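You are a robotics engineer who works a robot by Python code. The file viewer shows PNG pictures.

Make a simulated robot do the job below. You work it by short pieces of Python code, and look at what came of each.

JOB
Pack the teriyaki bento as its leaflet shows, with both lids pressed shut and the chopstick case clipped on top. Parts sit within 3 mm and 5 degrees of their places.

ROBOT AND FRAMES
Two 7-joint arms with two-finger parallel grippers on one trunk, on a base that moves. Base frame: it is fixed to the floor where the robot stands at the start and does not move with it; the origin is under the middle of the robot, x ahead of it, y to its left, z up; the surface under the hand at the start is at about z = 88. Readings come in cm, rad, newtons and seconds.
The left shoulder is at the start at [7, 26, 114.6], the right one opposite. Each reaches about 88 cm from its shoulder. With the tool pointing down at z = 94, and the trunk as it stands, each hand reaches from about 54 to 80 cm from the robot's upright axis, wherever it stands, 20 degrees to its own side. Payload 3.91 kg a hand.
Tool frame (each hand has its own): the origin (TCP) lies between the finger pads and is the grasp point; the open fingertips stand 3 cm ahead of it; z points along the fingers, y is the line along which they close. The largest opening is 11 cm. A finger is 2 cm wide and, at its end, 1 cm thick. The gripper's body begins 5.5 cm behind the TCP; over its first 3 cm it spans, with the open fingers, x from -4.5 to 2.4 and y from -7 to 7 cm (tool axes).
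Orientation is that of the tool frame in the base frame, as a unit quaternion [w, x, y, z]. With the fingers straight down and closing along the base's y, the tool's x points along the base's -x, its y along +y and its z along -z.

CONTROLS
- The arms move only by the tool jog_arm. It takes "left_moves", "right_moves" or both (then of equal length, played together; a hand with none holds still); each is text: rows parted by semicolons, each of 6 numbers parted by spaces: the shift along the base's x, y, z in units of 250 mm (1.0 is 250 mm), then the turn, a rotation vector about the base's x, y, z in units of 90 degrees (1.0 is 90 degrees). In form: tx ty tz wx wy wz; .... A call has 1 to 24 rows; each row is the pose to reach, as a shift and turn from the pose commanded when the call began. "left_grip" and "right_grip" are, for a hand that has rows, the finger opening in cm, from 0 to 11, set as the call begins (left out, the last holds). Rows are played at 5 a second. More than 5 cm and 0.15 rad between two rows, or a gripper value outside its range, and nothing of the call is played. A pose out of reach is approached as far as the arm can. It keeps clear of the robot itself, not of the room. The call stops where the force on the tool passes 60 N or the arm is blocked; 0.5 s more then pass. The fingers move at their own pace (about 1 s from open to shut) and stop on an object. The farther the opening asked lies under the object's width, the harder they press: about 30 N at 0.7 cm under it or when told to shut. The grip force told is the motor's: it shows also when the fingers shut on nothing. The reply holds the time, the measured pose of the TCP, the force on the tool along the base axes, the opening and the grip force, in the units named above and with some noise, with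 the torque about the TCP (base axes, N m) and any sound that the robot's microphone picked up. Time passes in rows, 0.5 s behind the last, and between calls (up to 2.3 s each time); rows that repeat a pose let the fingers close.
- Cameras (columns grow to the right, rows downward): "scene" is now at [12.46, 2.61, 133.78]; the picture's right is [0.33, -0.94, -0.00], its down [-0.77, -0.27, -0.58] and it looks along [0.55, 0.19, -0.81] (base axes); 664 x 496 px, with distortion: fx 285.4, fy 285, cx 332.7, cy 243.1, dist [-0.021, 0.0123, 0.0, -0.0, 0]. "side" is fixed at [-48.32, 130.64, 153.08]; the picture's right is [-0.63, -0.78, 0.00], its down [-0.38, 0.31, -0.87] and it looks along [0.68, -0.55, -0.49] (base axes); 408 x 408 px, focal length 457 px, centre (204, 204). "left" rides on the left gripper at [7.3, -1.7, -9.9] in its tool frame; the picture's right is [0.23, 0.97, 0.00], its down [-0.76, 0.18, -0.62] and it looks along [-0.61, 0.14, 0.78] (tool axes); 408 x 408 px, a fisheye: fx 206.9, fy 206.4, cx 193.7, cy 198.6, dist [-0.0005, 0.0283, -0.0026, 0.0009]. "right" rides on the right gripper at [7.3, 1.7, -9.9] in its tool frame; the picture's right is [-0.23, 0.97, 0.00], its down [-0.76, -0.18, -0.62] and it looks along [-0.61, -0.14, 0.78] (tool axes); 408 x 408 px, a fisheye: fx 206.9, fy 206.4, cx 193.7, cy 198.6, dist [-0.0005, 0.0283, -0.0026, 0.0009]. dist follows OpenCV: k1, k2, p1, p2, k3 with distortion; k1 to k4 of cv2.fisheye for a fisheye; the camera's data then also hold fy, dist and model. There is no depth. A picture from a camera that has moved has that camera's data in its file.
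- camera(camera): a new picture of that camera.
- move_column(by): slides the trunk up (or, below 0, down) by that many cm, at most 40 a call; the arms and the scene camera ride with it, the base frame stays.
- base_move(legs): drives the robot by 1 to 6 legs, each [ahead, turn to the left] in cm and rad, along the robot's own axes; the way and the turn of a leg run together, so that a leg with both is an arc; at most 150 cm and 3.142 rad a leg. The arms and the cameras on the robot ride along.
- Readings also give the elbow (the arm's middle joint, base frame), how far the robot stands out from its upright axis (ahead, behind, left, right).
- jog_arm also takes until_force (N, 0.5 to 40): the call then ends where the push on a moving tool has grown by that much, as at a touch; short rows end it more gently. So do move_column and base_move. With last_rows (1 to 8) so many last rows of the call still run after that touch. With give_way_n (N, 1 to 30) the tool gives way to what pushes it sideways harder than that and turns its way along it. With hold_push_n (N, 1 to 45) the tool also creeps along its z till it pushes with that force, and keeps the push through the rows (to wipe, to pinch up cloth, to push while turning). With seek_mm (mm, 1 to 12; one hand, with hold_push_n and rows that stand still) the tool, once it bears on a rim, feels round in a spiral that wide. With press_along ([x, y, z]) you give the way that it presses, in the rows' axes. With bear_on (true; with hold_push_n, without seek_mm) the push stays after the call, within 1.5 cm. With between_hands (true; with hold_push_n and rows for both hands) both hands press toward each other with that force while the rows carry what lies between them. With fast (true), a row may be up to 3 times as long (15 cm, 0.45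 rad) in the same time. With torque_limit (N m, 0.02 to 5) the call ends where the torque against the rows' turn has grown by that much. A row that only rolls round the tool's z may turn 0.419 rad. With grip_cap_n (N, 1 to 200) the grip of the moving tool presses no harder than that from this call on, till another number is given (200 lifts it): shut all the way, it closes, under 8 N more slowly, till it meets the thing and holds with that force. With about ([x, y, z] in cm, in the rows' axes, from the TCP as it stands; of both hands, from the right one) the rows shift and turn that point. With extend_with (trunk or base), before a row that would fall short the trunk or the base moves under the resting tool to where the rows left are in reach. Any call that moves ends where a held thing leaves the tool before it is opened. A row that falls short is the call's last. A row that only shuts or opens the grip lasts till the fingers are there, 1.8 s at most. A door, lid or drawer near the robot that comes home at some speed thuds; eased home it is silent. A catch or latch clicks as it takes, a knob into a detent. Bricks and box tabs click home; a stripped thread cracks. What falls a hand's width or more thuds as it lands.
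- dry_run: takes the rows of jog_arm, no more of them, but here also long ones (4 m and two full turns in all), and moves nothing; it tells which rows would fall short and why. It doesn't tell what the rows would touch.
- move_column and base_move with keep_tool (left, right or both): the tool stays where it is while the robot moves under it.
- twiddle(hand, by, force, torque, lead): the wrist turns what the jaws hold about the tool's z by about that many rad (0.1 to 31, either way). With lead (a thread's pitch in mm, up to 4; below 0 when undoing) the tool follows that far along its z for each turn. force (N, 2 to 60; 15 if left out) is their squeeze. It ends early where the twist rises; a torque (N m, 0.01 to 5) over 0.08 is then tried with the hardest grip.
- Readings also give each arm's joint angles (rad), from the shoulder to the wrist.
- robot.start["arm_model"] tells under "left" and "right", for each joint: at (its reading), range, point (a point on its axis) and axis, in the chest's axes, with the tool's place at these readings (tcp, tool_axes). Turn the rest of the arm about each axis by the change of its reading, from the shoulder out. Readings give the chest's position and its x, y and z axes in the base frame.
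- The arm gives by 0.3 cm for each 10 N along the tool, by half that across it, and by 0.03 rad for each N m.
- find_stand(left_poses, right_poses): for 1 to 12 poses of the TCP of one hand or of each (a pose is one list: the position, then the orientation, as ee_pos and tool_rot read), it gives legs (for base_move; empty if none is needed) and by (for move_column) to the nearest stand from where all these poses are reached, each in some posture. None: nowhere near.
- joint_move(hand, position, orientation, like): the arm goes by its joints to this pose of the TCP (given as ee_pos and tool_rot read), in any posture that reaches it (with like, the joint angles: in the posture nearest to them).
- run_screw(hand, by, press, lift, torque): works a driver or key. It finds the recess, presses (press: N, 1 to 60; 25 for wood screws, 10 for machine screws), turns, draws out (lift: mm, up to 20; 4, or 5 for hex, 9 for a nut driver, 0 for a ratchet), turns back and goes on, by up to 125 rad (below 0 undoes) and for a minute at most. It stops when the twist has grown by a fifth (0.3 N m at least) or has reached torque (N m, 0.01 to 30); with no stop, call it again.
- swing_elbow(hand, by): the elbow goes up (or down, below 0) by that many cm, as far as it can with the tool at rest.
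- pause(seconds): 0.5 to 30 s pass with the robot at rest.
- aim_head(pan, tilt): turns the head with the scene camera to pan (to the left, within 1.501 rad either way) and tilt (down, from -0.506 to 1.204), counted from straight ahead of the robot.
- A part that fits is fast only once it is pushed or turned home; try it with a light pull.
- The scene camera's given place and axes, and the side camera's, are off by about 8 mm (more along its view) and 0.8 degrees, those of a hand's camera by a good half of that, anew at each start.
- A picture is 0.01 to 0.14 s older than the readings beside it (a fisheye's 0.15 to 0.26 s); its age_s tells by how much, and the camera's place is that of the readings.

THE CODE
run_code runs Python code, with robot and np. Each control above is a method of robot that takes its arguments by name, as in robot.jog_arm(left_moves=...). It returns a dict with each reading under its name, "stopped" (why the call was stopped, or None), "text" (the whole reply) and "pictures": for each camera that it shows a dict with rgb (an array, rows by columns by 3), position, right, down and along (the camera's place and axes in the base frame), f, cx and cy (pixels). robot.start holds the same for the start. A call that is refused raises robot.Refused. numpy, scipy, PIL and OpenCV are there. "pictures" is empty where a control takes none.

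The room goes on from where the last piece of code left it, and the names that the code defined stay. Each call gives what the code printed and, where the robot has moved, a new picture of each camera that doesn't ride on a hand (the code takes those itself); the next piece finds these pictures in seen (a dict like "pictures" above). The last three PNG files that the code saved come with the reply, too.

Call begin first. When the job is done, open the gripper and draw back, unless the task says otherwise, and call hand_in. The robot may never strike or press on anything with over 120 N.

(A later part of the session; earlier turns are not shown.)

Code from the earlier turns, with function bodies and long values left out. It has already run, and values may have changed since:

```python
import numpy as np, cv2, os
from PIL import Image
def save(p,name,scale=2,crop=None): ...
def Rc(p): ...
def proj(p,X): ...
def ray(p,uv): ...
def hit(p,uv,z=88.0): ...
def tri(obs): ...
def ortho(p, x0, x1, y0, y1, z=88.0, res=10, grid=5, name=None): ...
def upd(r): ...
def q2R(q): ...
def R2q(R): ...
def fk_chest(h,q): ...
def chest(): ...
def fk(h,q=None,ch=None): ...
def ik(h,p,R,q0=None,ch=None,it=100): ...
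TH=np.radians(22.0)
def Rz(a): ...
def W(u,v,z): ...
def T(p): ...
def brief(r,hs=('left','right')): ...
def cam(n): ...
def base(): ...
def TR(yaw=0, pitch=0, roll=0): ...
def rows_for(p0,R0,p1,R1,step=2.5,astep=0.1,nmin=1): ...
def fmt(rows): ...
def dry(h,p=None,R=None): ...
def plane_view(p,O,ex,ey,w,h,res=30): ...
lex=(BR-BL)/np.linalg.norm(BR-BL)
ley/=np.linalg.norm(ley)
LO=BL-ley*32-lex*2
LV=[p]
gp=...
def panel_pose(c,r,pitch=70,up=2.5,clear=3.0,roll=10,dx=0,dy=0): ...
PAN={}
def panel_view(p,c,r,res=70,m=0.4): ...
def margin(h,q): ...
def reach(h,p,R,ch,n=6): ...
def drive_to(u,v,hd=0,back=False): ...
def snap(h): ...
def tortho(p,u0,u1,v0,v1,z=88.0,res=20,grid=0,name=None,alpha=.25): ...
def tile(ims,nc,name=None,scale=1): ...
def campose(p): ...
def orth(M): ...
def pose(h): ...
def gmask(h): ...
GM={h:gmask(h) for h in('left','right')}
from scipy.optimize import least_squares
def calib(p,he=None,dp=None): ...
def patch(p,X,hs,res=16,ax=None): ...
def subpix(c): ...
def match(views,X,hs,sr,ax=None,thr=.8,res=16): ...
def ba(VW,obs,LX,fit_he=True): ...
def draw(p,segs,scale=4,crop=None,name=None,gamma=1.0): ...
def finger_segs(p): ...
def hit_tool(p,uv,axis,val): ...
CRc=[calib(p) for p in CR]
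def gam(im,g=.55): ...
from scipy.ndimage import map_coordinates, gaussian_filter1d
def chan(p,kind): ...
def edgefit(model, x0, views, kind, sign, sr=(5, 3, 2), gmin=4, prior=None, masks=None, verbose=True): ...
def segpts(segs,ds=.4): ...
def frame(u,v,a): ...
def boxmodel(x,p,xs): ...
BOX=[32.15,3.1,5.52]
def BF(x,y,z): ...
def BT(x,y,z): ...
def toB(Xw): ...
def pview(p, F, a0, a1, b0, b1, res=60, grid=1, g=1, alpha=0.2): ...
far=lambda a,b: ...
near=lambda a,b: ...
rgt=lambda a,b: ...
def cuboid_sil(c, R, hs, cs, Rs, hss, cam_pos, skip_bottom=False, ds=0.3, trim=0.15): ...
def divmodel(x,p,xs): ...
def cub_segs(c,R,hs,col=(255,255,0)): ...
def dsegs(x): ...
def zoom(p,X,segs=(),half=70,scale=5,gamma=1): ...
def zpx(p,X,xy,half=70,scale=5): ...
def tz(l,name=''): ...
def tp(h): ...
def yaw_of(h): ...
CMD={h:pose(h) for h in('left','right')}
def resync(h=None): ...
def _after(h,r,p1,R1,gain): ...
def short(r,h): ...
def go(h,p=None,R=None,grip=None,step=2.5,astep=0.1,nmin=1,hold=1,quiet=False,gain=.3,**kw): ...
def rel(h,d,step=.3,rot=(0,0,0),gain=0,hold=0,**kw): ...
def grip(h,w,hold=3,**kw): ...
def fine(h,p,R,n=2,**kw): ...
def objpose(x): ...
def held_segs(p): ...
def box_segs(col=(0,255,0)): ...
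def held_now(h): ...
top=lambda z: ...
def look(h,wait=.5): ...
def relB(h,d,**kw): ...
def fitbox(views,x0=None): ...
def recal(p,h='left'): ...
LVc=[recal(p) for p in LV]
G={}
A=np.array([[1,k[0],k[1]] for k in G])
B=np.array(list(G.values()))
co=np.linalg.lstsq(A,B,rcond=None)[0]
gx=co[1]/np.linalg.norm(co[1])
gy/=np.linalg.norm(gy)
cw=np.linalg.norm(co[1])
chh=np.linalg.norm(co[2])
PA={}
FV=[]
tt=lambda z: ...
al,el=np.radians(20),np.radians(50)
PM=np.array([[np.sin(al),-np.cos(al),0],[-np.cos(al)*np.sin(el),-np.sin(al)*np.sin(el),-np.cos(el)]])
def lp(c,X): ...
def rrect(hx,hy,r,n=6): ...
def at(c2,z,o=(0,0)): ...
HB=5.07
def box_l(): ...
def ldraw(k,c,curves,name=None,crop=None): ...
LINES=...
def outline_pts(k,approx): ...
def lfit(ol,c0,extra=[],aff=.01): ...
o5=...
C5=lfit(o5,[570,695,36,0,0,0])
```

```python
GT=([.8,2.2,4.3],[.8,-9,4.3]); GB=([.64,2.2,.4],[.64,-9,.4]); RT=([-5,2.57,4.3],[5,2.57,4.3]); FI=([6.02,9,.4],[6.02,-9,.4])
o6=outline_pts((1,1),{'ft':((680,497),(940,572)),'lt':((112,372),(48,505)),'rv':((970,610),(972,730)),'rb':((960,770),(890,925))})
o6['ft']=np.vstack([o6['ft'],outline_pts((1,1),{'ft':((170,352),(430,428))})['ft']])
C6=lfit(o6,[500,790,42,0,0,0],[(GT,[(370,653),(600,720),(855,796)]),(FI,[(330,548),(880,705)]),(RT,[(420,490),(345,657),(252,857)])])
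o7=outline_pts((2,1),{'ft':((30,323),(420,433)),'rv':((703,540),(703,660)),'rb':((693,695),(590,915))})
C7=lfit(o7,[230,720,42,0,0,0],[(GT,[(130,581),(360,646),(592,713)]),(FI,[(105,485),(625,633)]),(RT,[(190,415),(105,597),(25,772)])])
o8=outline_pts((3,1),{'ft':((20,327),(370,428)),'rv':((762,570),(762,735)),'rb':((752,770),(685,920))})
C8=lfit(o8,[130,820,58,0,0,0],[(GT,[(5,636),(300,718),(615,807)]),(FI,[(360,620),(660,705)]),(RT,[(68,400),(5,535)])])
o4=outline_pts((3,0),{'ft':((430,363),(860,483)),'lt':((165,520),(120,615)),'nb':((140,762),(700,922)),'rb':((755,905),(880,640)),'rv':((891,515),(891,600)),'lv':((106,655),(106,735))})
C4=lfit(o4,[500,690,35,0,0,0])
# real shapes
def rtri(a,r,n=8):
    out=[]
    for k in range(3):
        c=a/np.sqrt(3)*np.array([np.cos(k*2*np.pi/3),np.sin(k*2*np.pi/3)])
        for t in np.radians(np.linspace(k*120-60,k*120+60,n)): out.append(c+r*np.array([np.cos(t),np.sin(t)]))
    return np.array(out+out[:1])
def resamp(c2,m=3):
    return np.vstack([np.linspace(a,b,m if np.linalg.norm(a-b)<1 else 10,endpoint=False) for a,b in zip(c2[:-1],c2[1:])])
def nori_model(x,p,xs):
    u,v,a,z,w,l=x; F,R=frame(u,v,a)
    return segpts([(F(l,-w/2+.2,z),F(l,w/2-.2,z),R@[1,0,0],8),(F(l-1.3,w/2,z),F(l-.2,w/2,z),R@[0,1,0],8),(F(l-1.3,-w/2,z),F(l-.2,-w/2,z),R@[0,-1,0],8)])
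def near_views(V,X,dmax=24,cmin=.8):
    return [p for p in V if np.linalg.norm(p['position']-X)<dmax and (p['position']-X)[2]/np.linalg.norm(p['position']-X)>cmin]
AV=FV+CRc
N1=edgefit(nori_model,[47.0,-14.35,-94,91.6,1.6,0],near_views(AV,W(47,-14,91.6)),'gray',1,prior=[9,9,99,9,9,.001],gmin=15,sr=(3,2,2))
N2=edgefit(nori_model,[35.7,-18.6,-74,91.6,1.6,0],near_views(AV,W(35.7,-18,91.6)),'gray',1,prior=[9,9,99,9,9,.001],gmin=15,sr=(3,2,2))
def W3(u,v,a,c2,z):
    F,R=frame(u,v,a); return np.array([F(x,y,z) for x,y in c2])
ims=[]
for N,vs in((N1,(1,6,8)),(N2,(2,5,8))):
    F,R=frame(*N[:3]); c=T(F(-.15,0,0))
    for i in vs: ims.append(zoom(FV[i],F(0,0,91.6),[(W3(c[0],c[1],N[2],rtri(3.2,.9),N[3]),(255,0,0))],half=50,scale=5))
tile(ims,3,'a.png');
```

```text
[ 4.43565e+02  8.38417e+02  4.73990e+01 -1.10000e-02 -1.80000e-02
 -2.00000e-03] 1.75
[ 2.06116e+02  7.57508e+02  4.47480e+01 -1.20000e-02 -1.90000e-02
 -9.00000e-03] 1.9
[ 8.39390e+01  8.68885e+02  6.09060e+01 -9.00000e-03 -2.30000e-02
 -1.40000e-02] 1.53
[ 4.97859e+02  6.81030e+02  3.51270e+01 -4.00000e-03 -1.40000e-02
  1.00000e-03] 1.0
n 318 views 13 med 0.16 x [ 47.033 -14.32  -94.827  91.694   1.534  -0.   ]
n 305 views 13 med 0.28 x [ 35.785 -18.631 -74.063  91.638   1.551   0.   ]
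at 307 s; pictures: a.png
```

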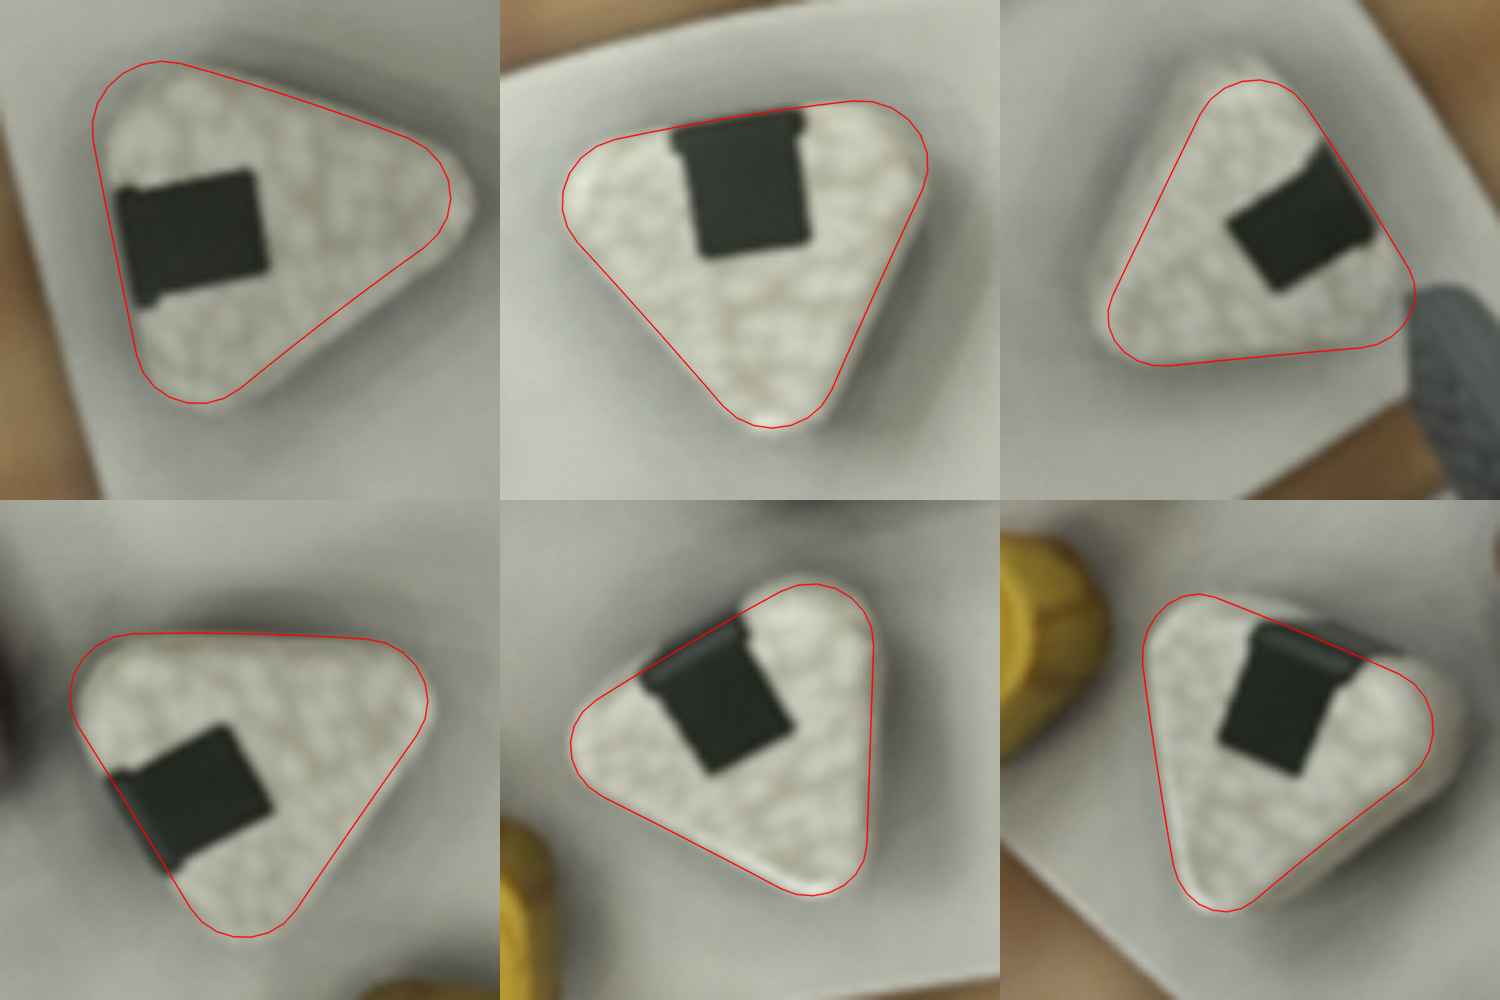

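```python
from scipy.spatial import ConvexHull
def sq_support(D,hs,e):
    # point of the superellipsoid sum|x/h|^e=1 that is extreme along D
    q=e/(e-1); y=D*hs; nq=(np.abs(y)**q).sum(-1,keepdims=True)**(1/q)
    return hs*np.sign(y)*(np.abs(y)/nq)**(q-1)
def sil_dirs(c,cam_pos,supp,n=40):
    v=c-cam_pos; v/=np.linalg.norm(v); a=np.cross(v,[1,0.1,0]); a/=np.linalg.norm(a); b=np.cross(v,a)
    t=np.arange(n)*2*np.pi/n; D0=np.cos(t)[:,None]*a+np.sin(t)[:,None]*b; D=D0.copy()
    for i in range(4):
        w=supp(D)-cam_pos; w/=np.linalg.norm(w,axis=1,keepdims=True)
        D=D0-(D0*w).sum(1,keepdims=True)*w; D/=np.linalg.norm(D,axis=1,keepdims=True)
    return D,np.cross(D,w)
def chick_supp(x):
    u,v,a,L,Wd,H,z,e=x; R=Rz(TH+np.radians(a)); c=W(u,v,z)
    return c,(lambda D: c+sq_support(D@R,np.array([L,Wd,H])/2,e)@R.T)
def chick_model(x,p,xs):
    c,s=chick_supp(xs); D,Tn=sil_dirs(c,p['position'],s); return chick_supp(x)[1](D),Tn,D
CH=[]
for x0 in ([38.3,-13.1,-2],[43.8,-21.4,-12],[28.6,-14.2,-85]):
    X=W(x0[0],x0[1],90)
    CH.append(edgefit(chick_model,x0+[4.7,2.9,2.2,89.9,2.8],near_views(AV,X,28,.6),'b',1,gmin=6,sr=(6,4,3,2)))
def om_model(x,p,xs):
    u,v,a,L,Wd,r,z=x; F,R=frame(u,v,a); c2=resamp(rrect(L/2,Wd/2,r,4),1); 
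    Pn=np.array([F(a_,b_,z) for a_,b_ in c2]); Tn=np.roll(Pn,-1,0)-np.roll(Pn,1,0); Tn/=np.linalg.norm(Tn,axis=1,keepdims=True); On=np.cross(Tn,[0,0,1])
    return Pn,Tn,On
def topsil(shape):
    def m(x,p,xs):
        Pn,Tn,On=shape(x); Ps,Ts,Os=shape(xs); k=((p['position']-Ps)*Os).sum(1)<0
        return Pn[k],Tn[k],On[k]
    return m
def poly3(u,v,a,c2,z):
    R=Rz(TH+np.radians(a)); Pn=np.c_[c2,np.zeros(len(c2))]@R.T+W(u,v,z); Tn=np.roll(Pn,-1,0)-np.roll(Pn,1,0); Tn/=np.linalg.norm(Tn,axis=1,keepdims=True)
    return Pn,Tn,np.cross(Tn,[0,0,1])
def rr_pts(hx,hy,r):
    c=rrect(hx,hy,r,4); return np.vstack([np.linspace(a,b,8 if i%4==3 else 1,endpoint=False) for i,(a,b) in enumerate(zip(c[:-1],c[1:]))])
om_shape=lambda x:poly3(x[0],x[1],x[2],rr_pts(x[3]/2,x[4]/2,x[5]),x[6])
OM=edgefit(topsil(om_shape),[29.3,-21.2,-110,4.4,3.2,.9,91.1],near_views(AV,W(29.3,-21.2,91),28,.6),'rb',-1,gmin=8,sr=(4,3,2))
circ=lambda r,n=40:r*np.c_[np.cos(np.arange(n)*2*np.pi/n),np.sin(np.arange(n)*2*np.pi/n)]
cup_shape=lambda x:poly3(x[0],x[1],0,circ(x[2]),x[3])
CUP=edgefit(topsil(cup_shape),[37.67,-34.2,1.97,91],near_views(AV,W(37.67,-34.2,91),36,.55),'b',-1,gmin=6,sr=(3,2,2))
ims=[]
for x,i in zip(CH,(2,1,3)):
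    ims.append(zoom(FV[i],W(x[0],x[1],90),[(chick_model(x,FV[i],x)[0],(0,255,255))],half=50,scale=5))
for x,i in zip(CH[:1],(8,)):
    ims.append(zoom(FV[i],W(x[0],x[1],90),[(chick_model(x,FV[i],x)[0],(0,255,255))],half=50,scale=5))
ims.append(zoom(FV[2],W(OM[0],OM[1],91),[(om_shape(OM)[0],(0,255,255))],half=50,scale=5)); ims.append(zoom(CRc[0],W(CUP[0],CUP[1],91),[(cup_shape(CUP)[0],(255,0,0))],half=25,scale=10))
tile(ims,3,'a.png');
```

```text
n 773 views 23 med 0.46 x [ 38.439 -13.215   0.878   5.105   2.819   3.001  89.452   3.063]
n 689 views 19 med 0.29 x [ 43.854 -21.721 -16.057   5.081   2.729   2.65   89.511   3.387]
n 465 views 14 med 0.34 x [ 28.495 -14.331 -84.379   5.087   2.594   2.454  89.572   3.599]
n 248 views 13 med 0.25 x [  29.306  -21.221 -108.875    4.229    3.09     0.903   91.249]
n 238 views 15 med 0.21 x [ 37.679 -34.211   1.991  91.   ]
at 307 s; pictures: a.png
```

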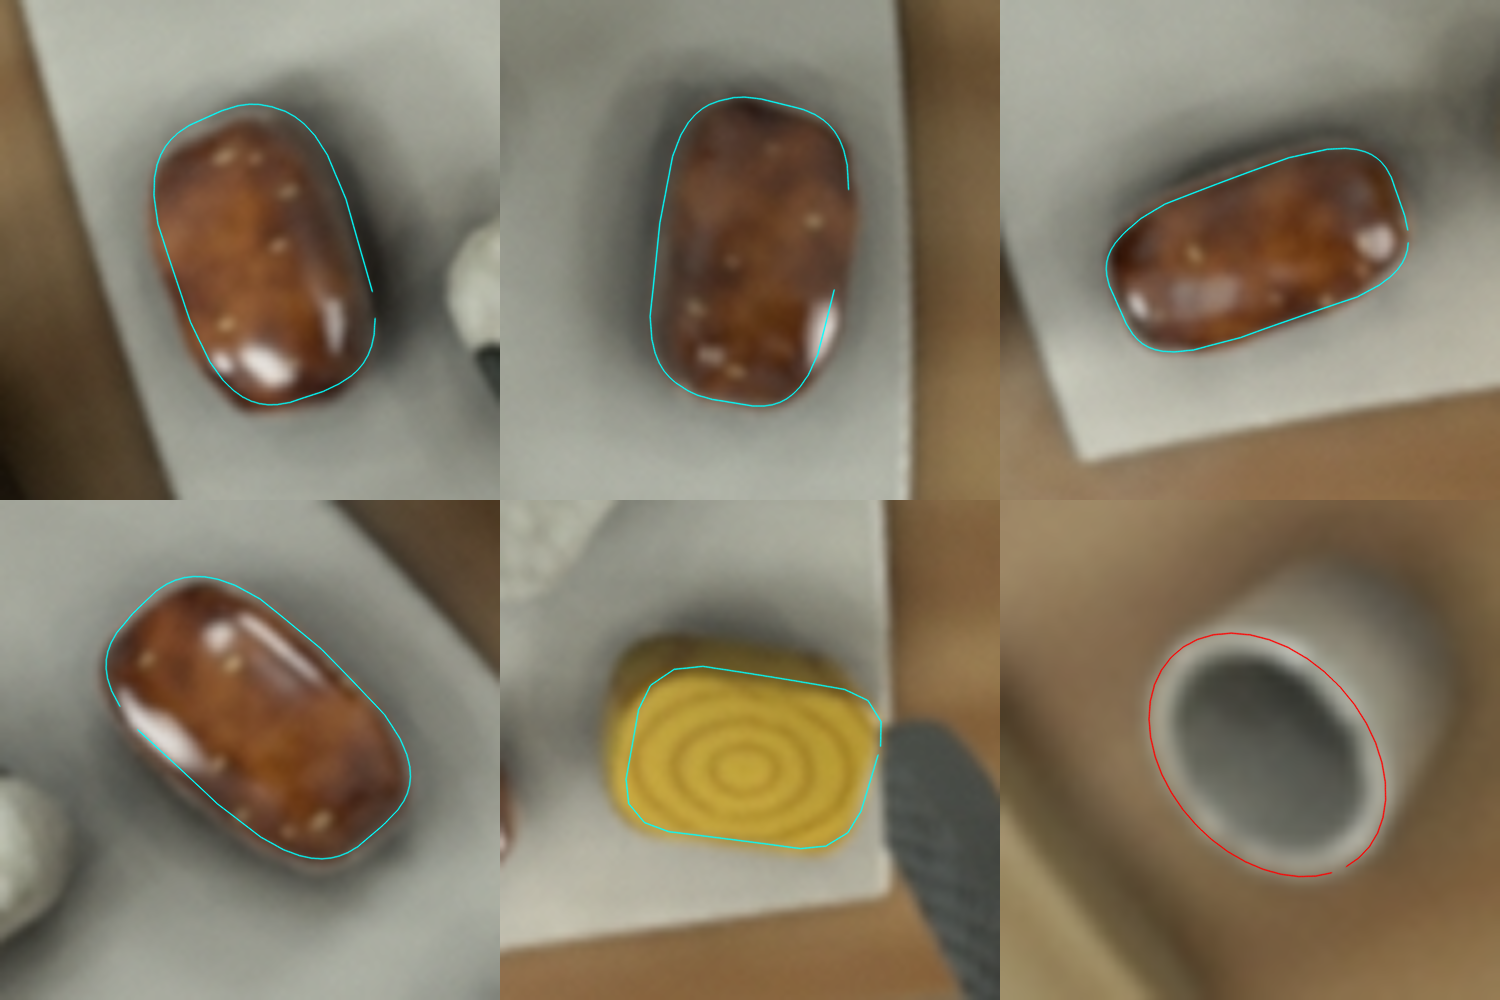

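```python
def linv(c,px,z):
    s=least_squares(lambda q:lp(c,[q[0],q[1],z])-np.array(px,float),[0,0]); return s.x.round(2)
print('far nori',linv(C6,(233,547),3.25),linv(C5,(406.5,481),3.25),'near nori',linv(C6,(136,754),3.25),linv(C5,(331.5,638.5),3.25))
print('omelette',linv(C7,(294,563),2.8),linv(C8,(206,605),2.8),'cup',linv(C8,(513,685),3.32))
def chick_l(x,y,L=5.1,Wd=2.8,H=2.1,e=2.8,lift=0):
    t=np.arange(61)*2*np.pi/60; D=np.cos(t)[:,None]*PM[0]+np.sin(t)[:,None]*PM[1]
    return np.array([x,y,.4+H/2+lift])+sq_support(D,np.array([L,Wd,H])/2,e)
def foods_l(ON,OMp,CU,CK):
    s=[]
    for o in ON: s+= [(at(rtri(3.25,.93),3.2,o),(255,0,0))]
    s+=[(at(rrect(1.6,2.25,.9),2.8,OMp),(0,0,255)),(at(np.vstack([circ(2),circ(2)[:1]]),3.32,CU),(0,0,255))]
    for c in CK: s.append((chick_l(*c),(0,255,0)))
    return s+[(b,(0,255,255)) for b in box_l()[:1]+box_l()[4:7]]
ON=[(2.5,6.0),(-3.5,6.0)]; OMp=(3.5,-.7); CU=(3.5,-6.4); CK=[(-2.7,.3),(-2.7,-3.5),(-2.7,-7.3)]
s=foods_l(ON,OMp,CU,CK)
ldraw((1,1),C6,s,'a.png',(0,300,1050,960)); ldraw((2,1),C7,s,'b.png',(0,300,1050,960)); ldraw((3,1),C8,s,'c.png',(0,300,1050,960));
```

```text
far nori [3.33 6.11] [3.27 6.1 ] near nori [-2.64  6.05] [-2.8   6.04]
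omelette [ 3.69 -0.68] [ 3.68 -0.71] cup [ 3.34 -6.28]
at 307 s; pictures: a.png, b.png, c.png
```

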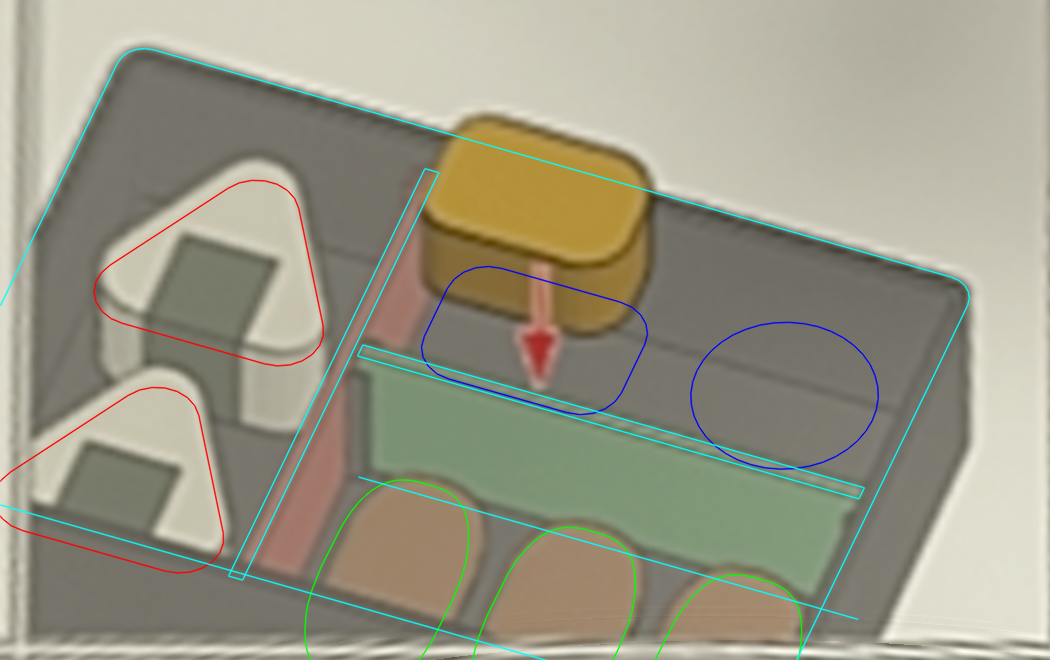

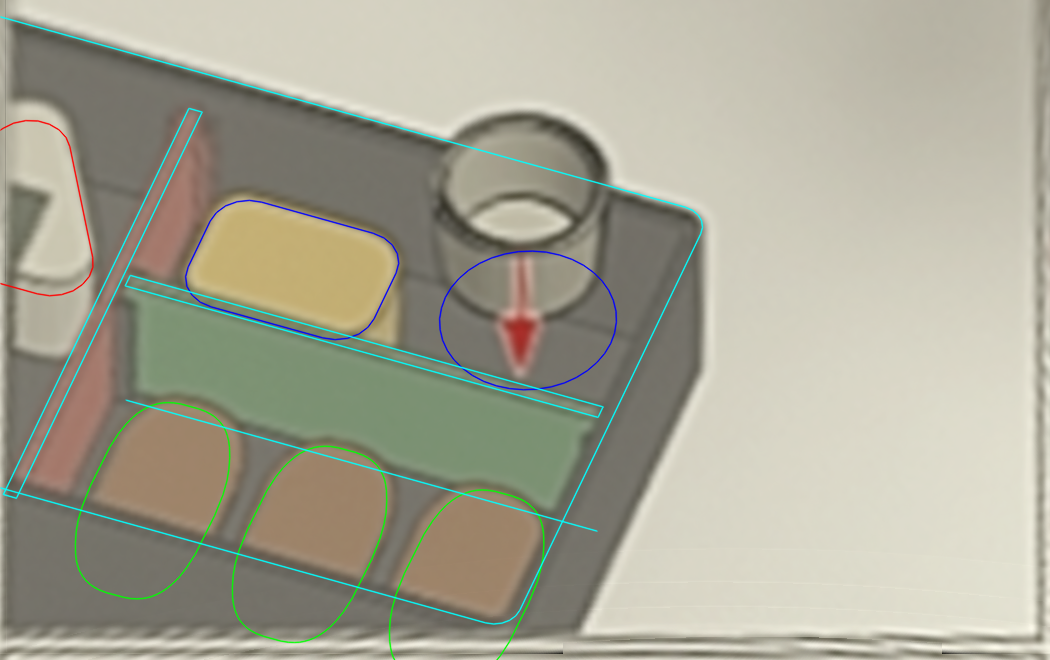

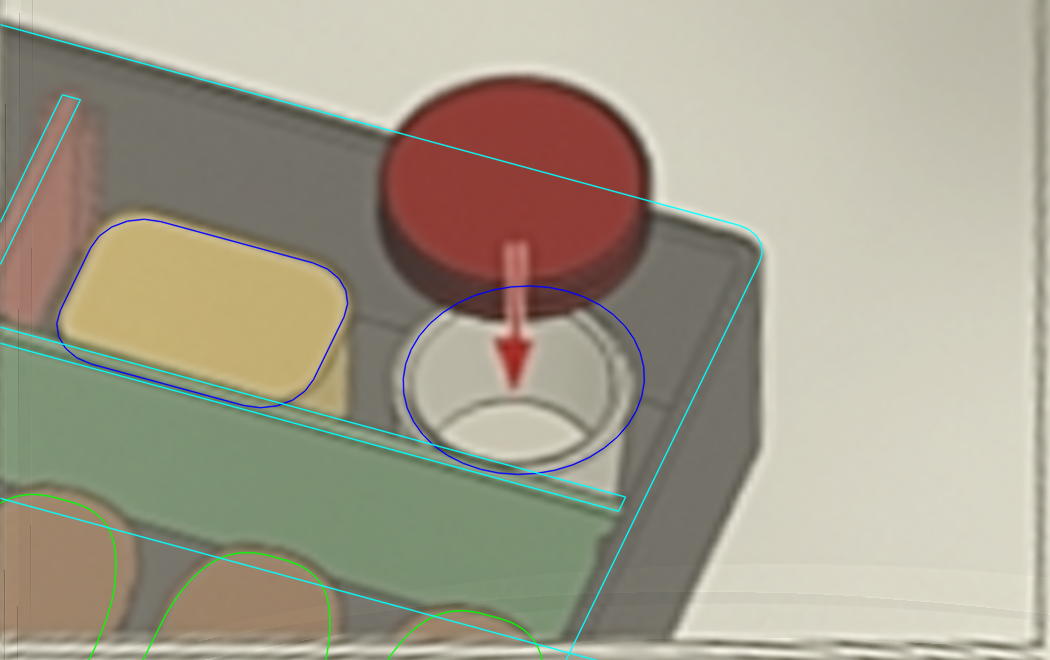

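```python
TG=dict(on_far=(3.0,6.05),on_near=(-3.0,6.05),ck=[(-2.68,.17),(-2.68,-3.48),(-2.68,-7.13)],om=(3.5,-.72),cup=(3.48,-6.25))
def ahead(u,v,a,d): return np.array([u+d*np.cos(np.radians(a)),v+d*np.sin(np.radians(a))])
go('left',[34,32,110],TR(-180),quiet=True)
g=ahead(N1[0],N1[1],N1[2],.37)
go('right',[g[0],g[1],100],TR(N1[2]-90),grip=6.8,quiet=True)
print(dry('right',BT(2.4,6.05,100),TR(BOX[2]-90)))
fine('right',[g[0],g[1],96],TR(N1[2]-90))
go('right',[g[0],g[1],93.65],None,step=.6,until_force=3)
p=look('right')
c=ahead(N1[0],N1[1],N1[2],-.07)
tile([zoom(p,p['ee']+[0,0,-2],[(W3(c[0],c[1],N1[2],rtri(3.25,.93),91.62),(255,0,0))],half=100,scale=4)],1,'a.png');
```

```text
every row is in reach
right t315 T=[ 47.08 -14.71  95.95] yaw 175.2 F=[0.4 0.1 0.1] tq=[-0.01  0.02 -0.01] w=6.79 g=0.0  {'right_mean force': [0.3, 0.19, 0.19]}
right t316 T=[ 47.17 -14.74  93.69] yaw 175.3 F=[0.2 0.1 0.1] tq=[-0.01 -0.01  0.01] w=6.79 g=0.0
at 317 s; pictures: scene, side, a.png
```

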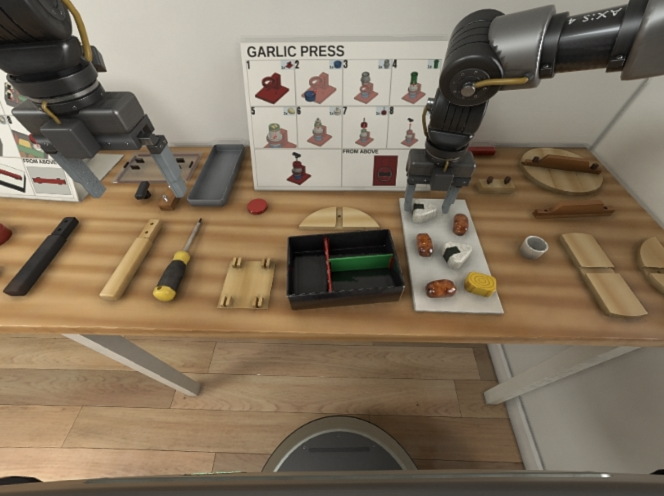

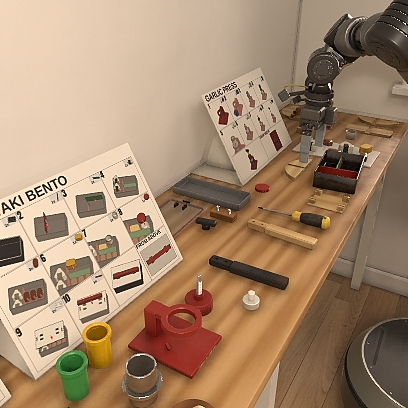

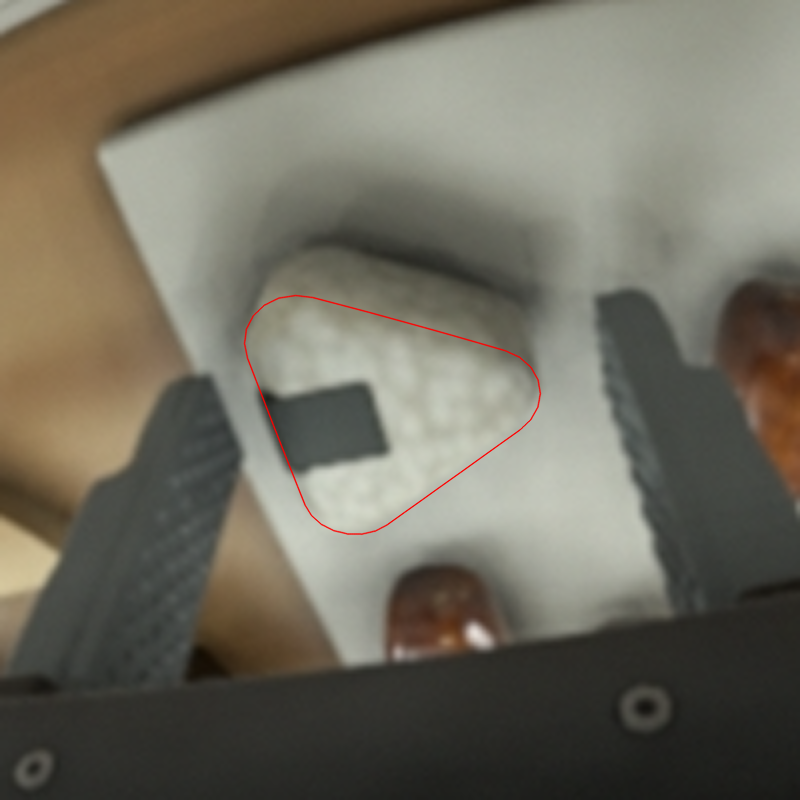

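```python
rel('right',(-.15,0,0),hold=1,quiet=True)
grip('right',0,hold=10,grip_cap_n=6)
pg,Rg=pose('right')
rel('right',(0,0,1.5),step=.4)
rel('right',(0,0,5),step=1.5,hold=1)
p=look('right')
def toolview(p,z,h=4,res=70,g=1,grid=1): 
    # seen from above: right = -y_tool, up = +x_tool
    return pview(p,lambda a,b:p['ee']+p['eR']@np.array([b,a,z]),-h,h,h,-h,res=res,g=g,grid=grid)
zt=pg[2]-91.66; print(zt)
tile([toolview(p,zt)],1,'a.png');
```

```text
right t321 T=[ 46.85 -14.82  93.72] yaw 175.3 F=[-0.2 -0.   0.8] tq=[-0.    0.02  0.01] w=4.85 g=3.9  {'right_mean force': [-0.09, -0.01, 0.48]}
right t322 T=[ 46.95 -14.88  95.26] yaw 175.2 F=[-0.4 -0.  -0.3] tq=[0. 0. 0.] w=4.85 g=4.0  
right t323 T=[ 46.84 -14.84 100.41] yaw 175.3 F=[-0.1  0.  -0.1] tq=[-0.01  0.01  0.03] w=4.85 g=3.9  
2.059407414479992
at 324 s; pictures: scene, side, a.png
```

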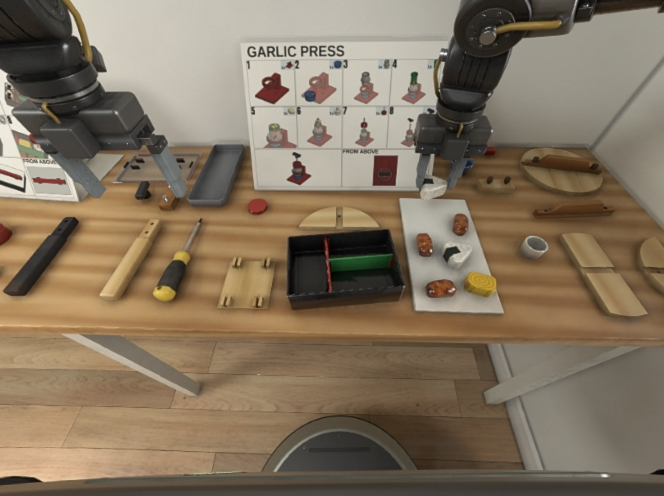

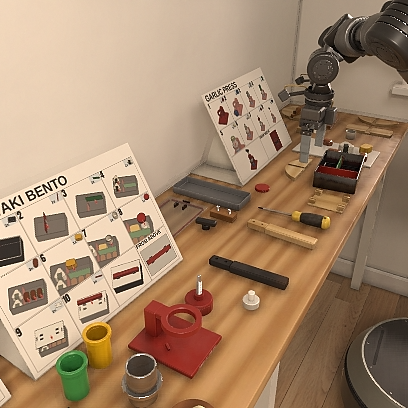

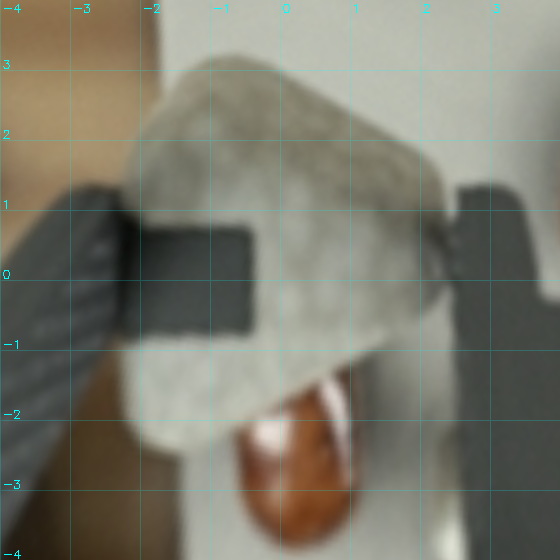

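```python
go('right',BT(2.15,6.05,100.4),TR(BOX[2]-90),step=2,quiet=True)
fine('right',BT(2.15,6.05,99),TR(BOX[2]-90))
p=look('right')
print(toB(pose('right')[0]))
tile([pview(p,top(93.15),11,-3,8,-8,res=45,g=.6)],1,'a.png');
r=rel('right',(0,0,-4.2),step=.3,until_force=2.5); print(toB(pose('right')[0]))
if not r['stopped']: r=rel('right',(0,0,-1.9),step=.1,until_force=2.0); print(toB(pose('right')[0]))
p=look('right')
tile([zoom(p,p['ee']+[0,0,-2],half=120,scale=3,gamma=.7)],1,'b.png');
```

```text
right t330 T=[33.9   9.39 98.98] yaw -84.1 F=[-0.2 -1.1 -0.8] tq=[ 0.02 -0.02 -0.02] w=4.85 g=4.2  {'right_mean force': [0.51, 0.02, -0.82]}
[ 2.29131114  6.199782   98.96492875]
right t334 T=[33.74  9.33 94.84] yaw -84.1 F=[-0.3 -0.7 -0.3] tq=[0.02 0.   0.  ] w=4.85 g=4.1  
[ 2.15741536  6.18078946 94.83908909]
right t338 T=[33.83  9.22 93.27] yaw -84.1 F=[-0.6 -0.3 -0.8] tq=[0.01 0.02 0.  ] w=4.85 g=4.2 STOP: stopped in row 18 (right hand): the force on the tool changed by as much as was asked; the commanded pose now  
[ 2.24434776  6.05736894 93.27202325]
at 338 s; pictures: scene, side, a.png, b.png
```

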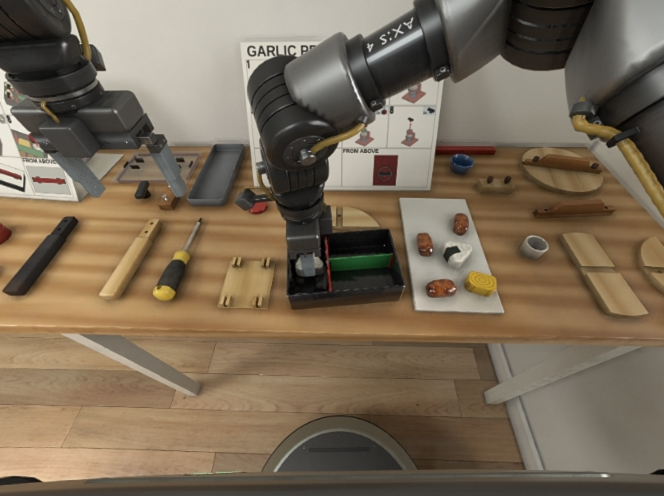

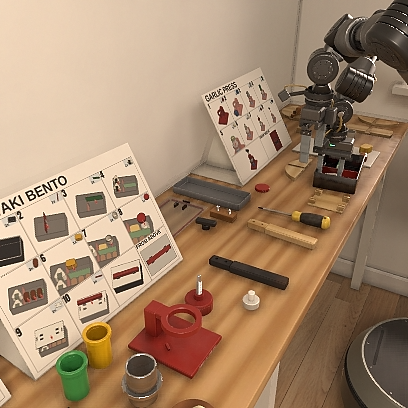

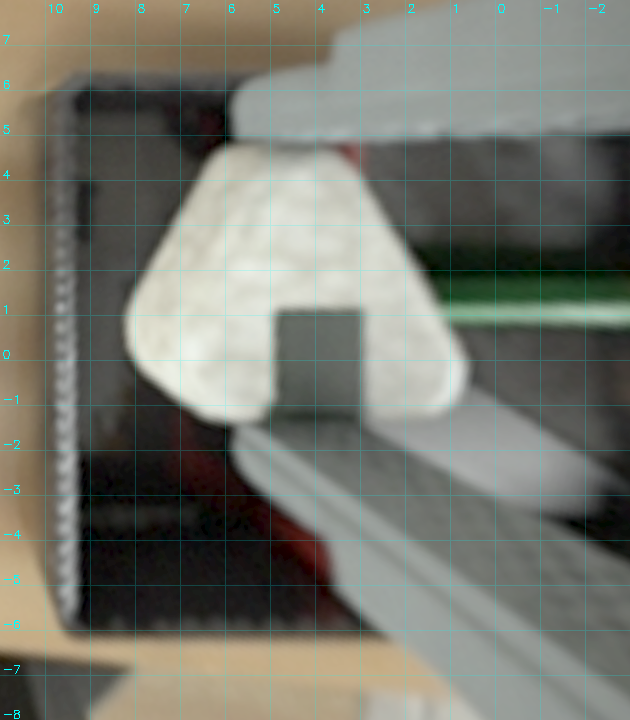

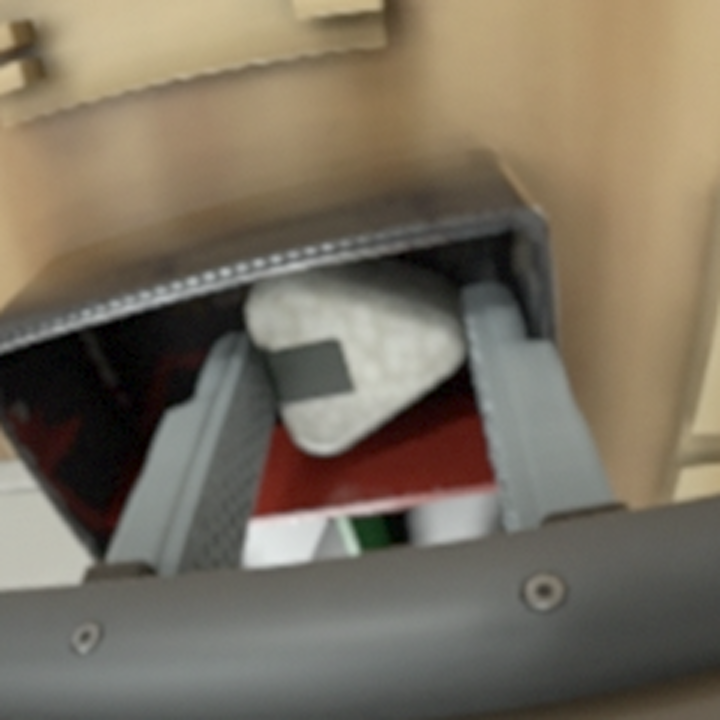

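```python
grip('right',5.25,hold=3)
rel('right',(0,0,4.2),step=.6,quiet=True)
go('right',BT(-1.9,6.05,97.5),TR(BOX[2]-90),grip=0.3,hold=4,quiet=True)
p=look('right')
def nori_fit(views,xb,yb,z=91.27):
    c=BT(xb+.07,yb,0)
    N=edgefit(nori_model,[c[0],c[1],BOX[2],z,1.54,0],views,'gray',1,prior=[9,9,99,.002,.02,.001],gmin=12,sr=(6,3,2),masks=[np.full((408,408),255,np.uint8)]*len(views),verbose=False)
    cc=ahead(N[0],N[1],N[2],-.07); b=toB(W(cc[0],cc[1],0)); print('onigiri centre in box',b[:2].round(2),'turn',round(N[2]-BOX[2],1)); return b
nori_fit([p],1.8,6.05)
fine('right',BT(-1.9,6.05,96),TR(BOX[2]-90))
r=go('right',BT(-1.9,6.05,92.3),None,step=.5,until_force=3)
tile([pview(p,top(91.27),11,-3,8,-8,res=45,g=.7)],1,'a.png');
```

```text
right t340 T=[33.88  9.24 93.27] yaw -84.1 F=[-0.9  0.4  0. ] tq=[-0.04 -0.   -0.03] w=5.25 g=0.1  {'right_mean force': [-0.04, -0.17, 0.18]}
onigiri centre in box [1.83 6.06] turn -0.0
right t346 T=[29.76  8.89 95.98] yaw -84.1 F=[-0.4  0.1  0.3] tq=[-0.01  0.02  0.02] w=0.17 g=0.2  {'right_mean force': [0.39, 0.01, 0.06]}
right t348 T=[29.85  8.82 92.27] yaw -84.0 F=[-0.5 -0.2  0. ] tq=[-0.01  0.01 -0.02] w=0.17 g=0.1
at 348 s; pictures: scene, side, a.png
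```

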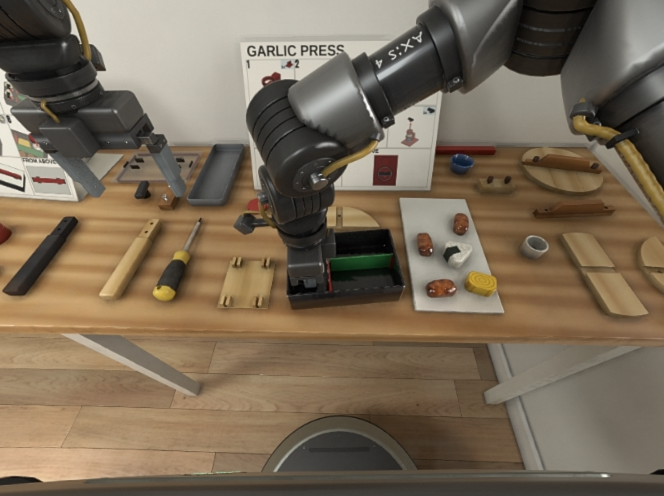

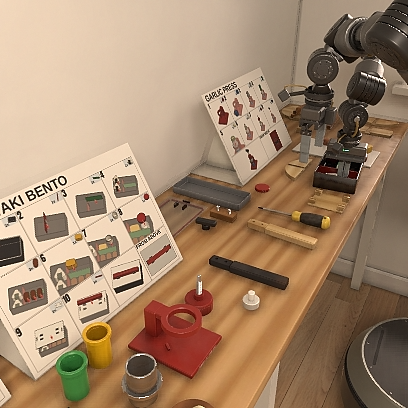

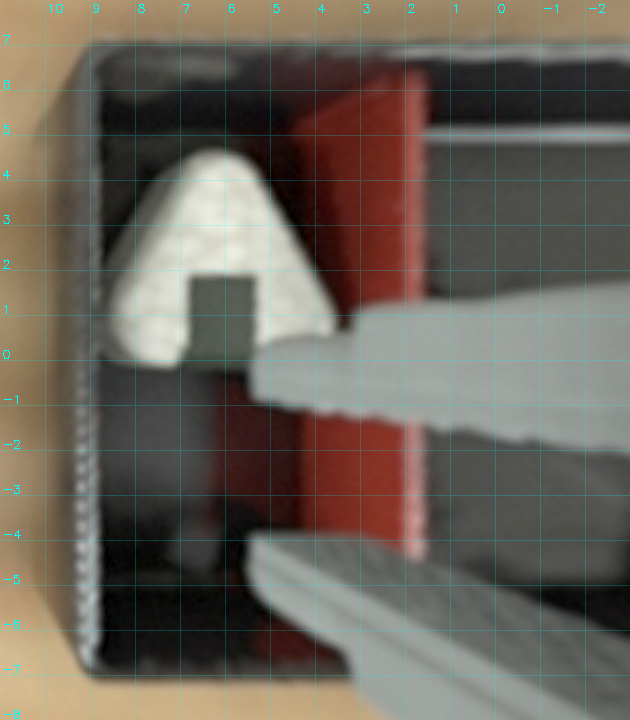

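```python
print(toB(pose('right')[0]),toB(CMD['right'][0]))
r=go('right',BT(-.12,6.05,92.3),None,step=.12,until_force=3,gain=0); print(toB(pose('right')[0]))
relB('right',(-.6,0,0),quiet=True)
rel('right',(0,0,5),step=1,quiet=True)
go('right',BT(2,0,98),TR(BOX[2]-90),grip=11,grip_cap_n=30,quiet=True,hold=3)
p=look('right'); nori_fit([p],3,6.05); fitbox([p])
tile([pview(p,top(91.27),11,-3,8,-8,res=45,g=.7)],1,'a.png');
```

```text
[-1.7628533   6.05637115 92.26503329] [-1.85885599  6.05191135 92.28950999]
right t351 T=[31.46  8.81 92.25] yaw -84.1 F=[0.2 0.2 0.2] tq=[-0.01  0.01  0.03] w=0.16 g=0.0  
[-0.1592708   5.88320316 92.24561464]
onigiri centre in box [3.04 6.05] turn 0.5
n 74 views 1 med 0.27 x [32.316  2.947  5.551 12.698 19.4   93.149]
at 355 s; pictures: scene, side, a.png
```

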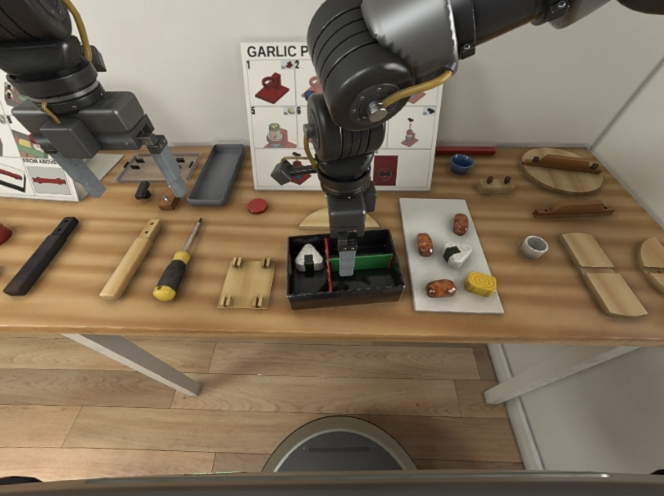

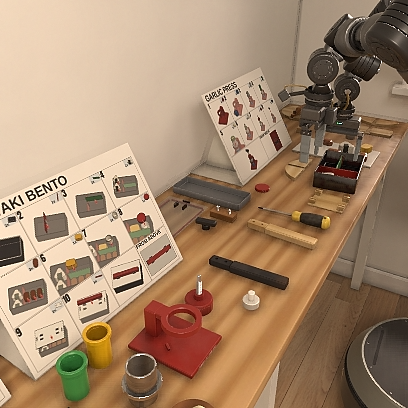

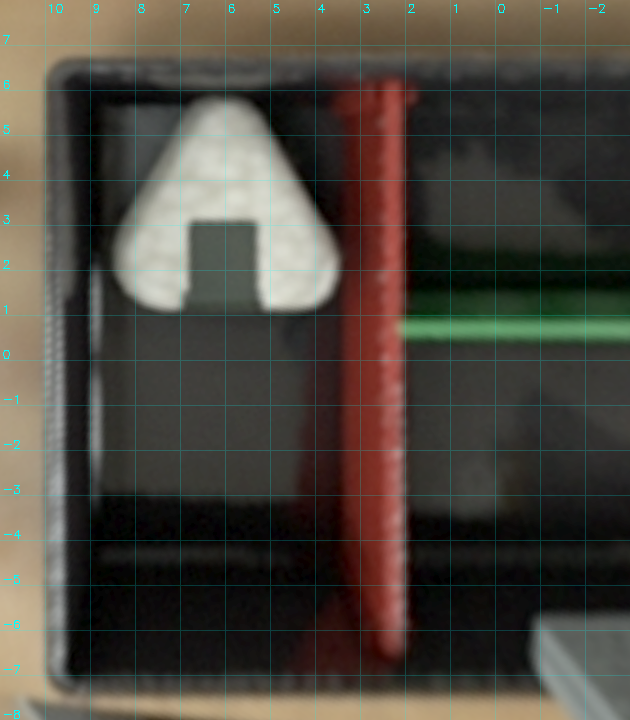

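```python
g=ahead(N2[0],N2[1],N2[2],.38)
go('right',[g[0],g[1],99],TR(N2[2]-90),grip=6.2,quiet=True)
fine('right',[g[0],g[1],96],TR(N2[2]-90))
go('right',[g[0],g[1],93.7],None,step=.6,until_force=3)
p=look('right')
c=ahead(N2[0],N2[1],N2[2],-.07)
a=zoom(p,p['ee']+[0,0,-2],[(W3(c[0],c[1],N2[2],rtri(3.25,.93),91.62),(255,0,0))],half=70,scale=4)
grip('right',0,hold=10,grip_cap_n=7)
pg,Rg=pose('right')
rel('right',(0,0,1.5),step=.4,quiet=True)
rel('right',(0,0,5),step=1.5,hold=1)
p=look('right'); zt=pg[2]-91.66; print(zt)
tile([a,toolview(p,zt)],2,'a.png');
```

```text
right t361 T=[ 35.92 -18.88  95.95] yaw -164.3 F=[ 0.1  1.3 -0.1] tq=[ 0.03 -0.02  0.03] w=6.18 g=0.0  {'right_mean force': [0.42, -0.55, 0.14]}
right t362 T=[ 35.87 -19.19  93.63] yaw -164.2 F=[ 0.6  0.5 -0.2] tq=[ 0.01 -0.   -0.02] w=6.18 g=0.1  
right t366 T=[ 35.84 -19.15  93.62] yaw -164.2 F=[-0.  -1.2  0.9] tq=[ 0.05 -0.02  0.02] w=4.86 g=4.8  {'right_mean force': [0.14, -0.06, 0.09]}
right t368 T=[ 35.55 -19.21 100.42] yaw -164.2 F=[-0.7  0.3  0.3] tq=[-0.01  0.02 -0.01] w=4.86 g=5.1  
1.956920741963529
at 369 s; pictures: scene, side, a.png
```

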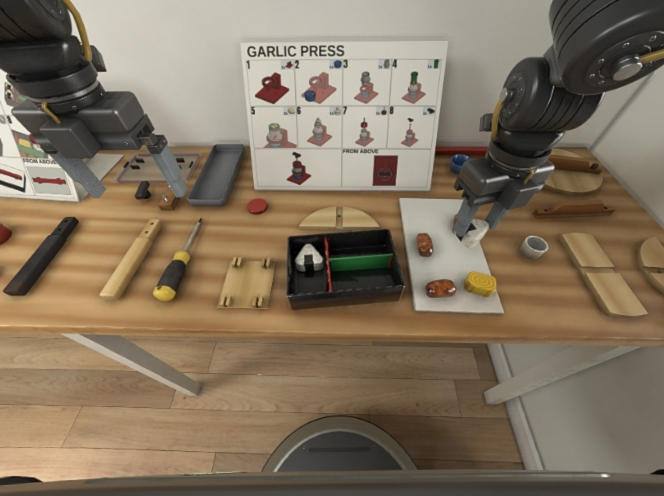

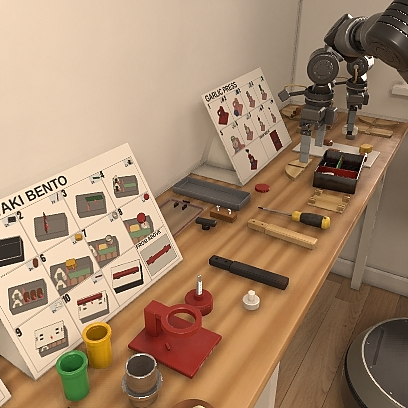

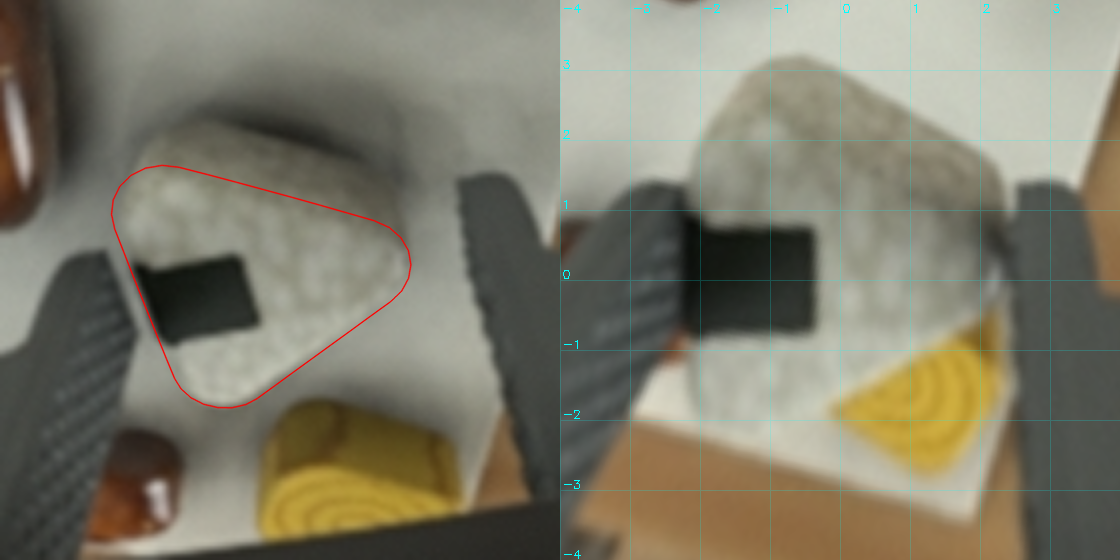

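```python
def grip_mask(p,extra=None):
    # mask of gripper body and fingers at the present opening
    h=p['hand']; m=np.full((408,408),255,np.uint8); w=p['w']/2
    body=[(0,235),(28,215),(45,196),(106,208),(270,232),(328,240),(350,275),(408,290),(408,408),(0,408)] if h=='left' else [(0,300),(28,285),(48,243),(108,242),(200,235),(285,213),(335,203),(356,215),(362,260),(408,300),(408,408),(0,408)]
    cv2.fillPoly(m,[np.array(body,np.int32)],0)
    sets=[]
    for s in(-1,1):
        sets.append([[x,s*y,z] for x in(-1.15,1.15) for y in(w-.15,w+1.15) for z in(3.15,0)])
        sets.append([[x,s*y,z] for x in(-1.2,1.2) for y in(w-.15,w+1.6) for z in(.2,-5)])
        sets.append([[x,s*y,z] for x in(-1.5,1.6) for y in(w-.3,w+2) for z in(-3.8,-6)])
    if extra is not None: sets.append(extra)
    for q in sets:
        uv=proj(p,np.array(q)@p['eR'].T+p['ee']); cv2.fillConvexPoly(m,cv2.convexHull(np.round(uv).astype(np.int32)),0)
    yy,xx=np.mgrid[:408,:408]; m[(GM[h]==0)&(yy<150)&(np.hypot(xx-194,yy-198)>190)]=0
    m[:2]=0;m[:,:2]=0;m[:,-2:]=0
    return m
def fitbox(views,x0=None,extra=None,verbose=True):
    return edgefit(boxmodel,list(x0 if x0 is not None else BOX)+[12.7,19.4,93.15],views,'rb',1,gmin=8,prior=[2,2,1,.005,.005,.005],masks=[grip_mask(p,extra) for p in views],verbose=verbose)
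go('right',BT(-2.4,6.05,100.4),TR(BOX[2]-90),step=2,quiet=True)
fine('right',BT(-2.4,6.05,98.6),TR(BOX[2]-90))
go('right',BT(-2.4,6.05,96.7),TR(BOX[2]-90),step=.3,until_force=2.5,quiet=True)
fine('right',BT(-2.4,6.05,96.6),TR(BOX[2]-90))
p=look('right'); print(toB(p['ee']),toB(p['position']))
tile([pview(p,top(93.15),11,-3,8,-8,res=45,g=.6),pview(p,top(91.27),11,-3,8,-8,res=45,g=.6)],2,'a.png');
```

```text
right t374 T=[29.29  8.69 98.63] yaw -84.2 F=[-0.2  1.1 -0.3] tq=[-0.02 -0.02  0.  ] w=4.86 g=4.6  {'right_mean force': [-0.19, -0.14, -0.27]}
right t377 T=[29.18  8.8  96.51] yaw -84.2 F=[ 1.9 -0.3 -1. ] tq=[-0.02  0.02  0.  ] w=4.86 g=4.9  {'right_mean force': [-0.11, -0.36, -0.6]}
[-2.43528644  6.09431869 96.51271339] [ -0.33490935  13.28364146 106.46172821]
at 378 s; pictures: scene, side, a.png
```

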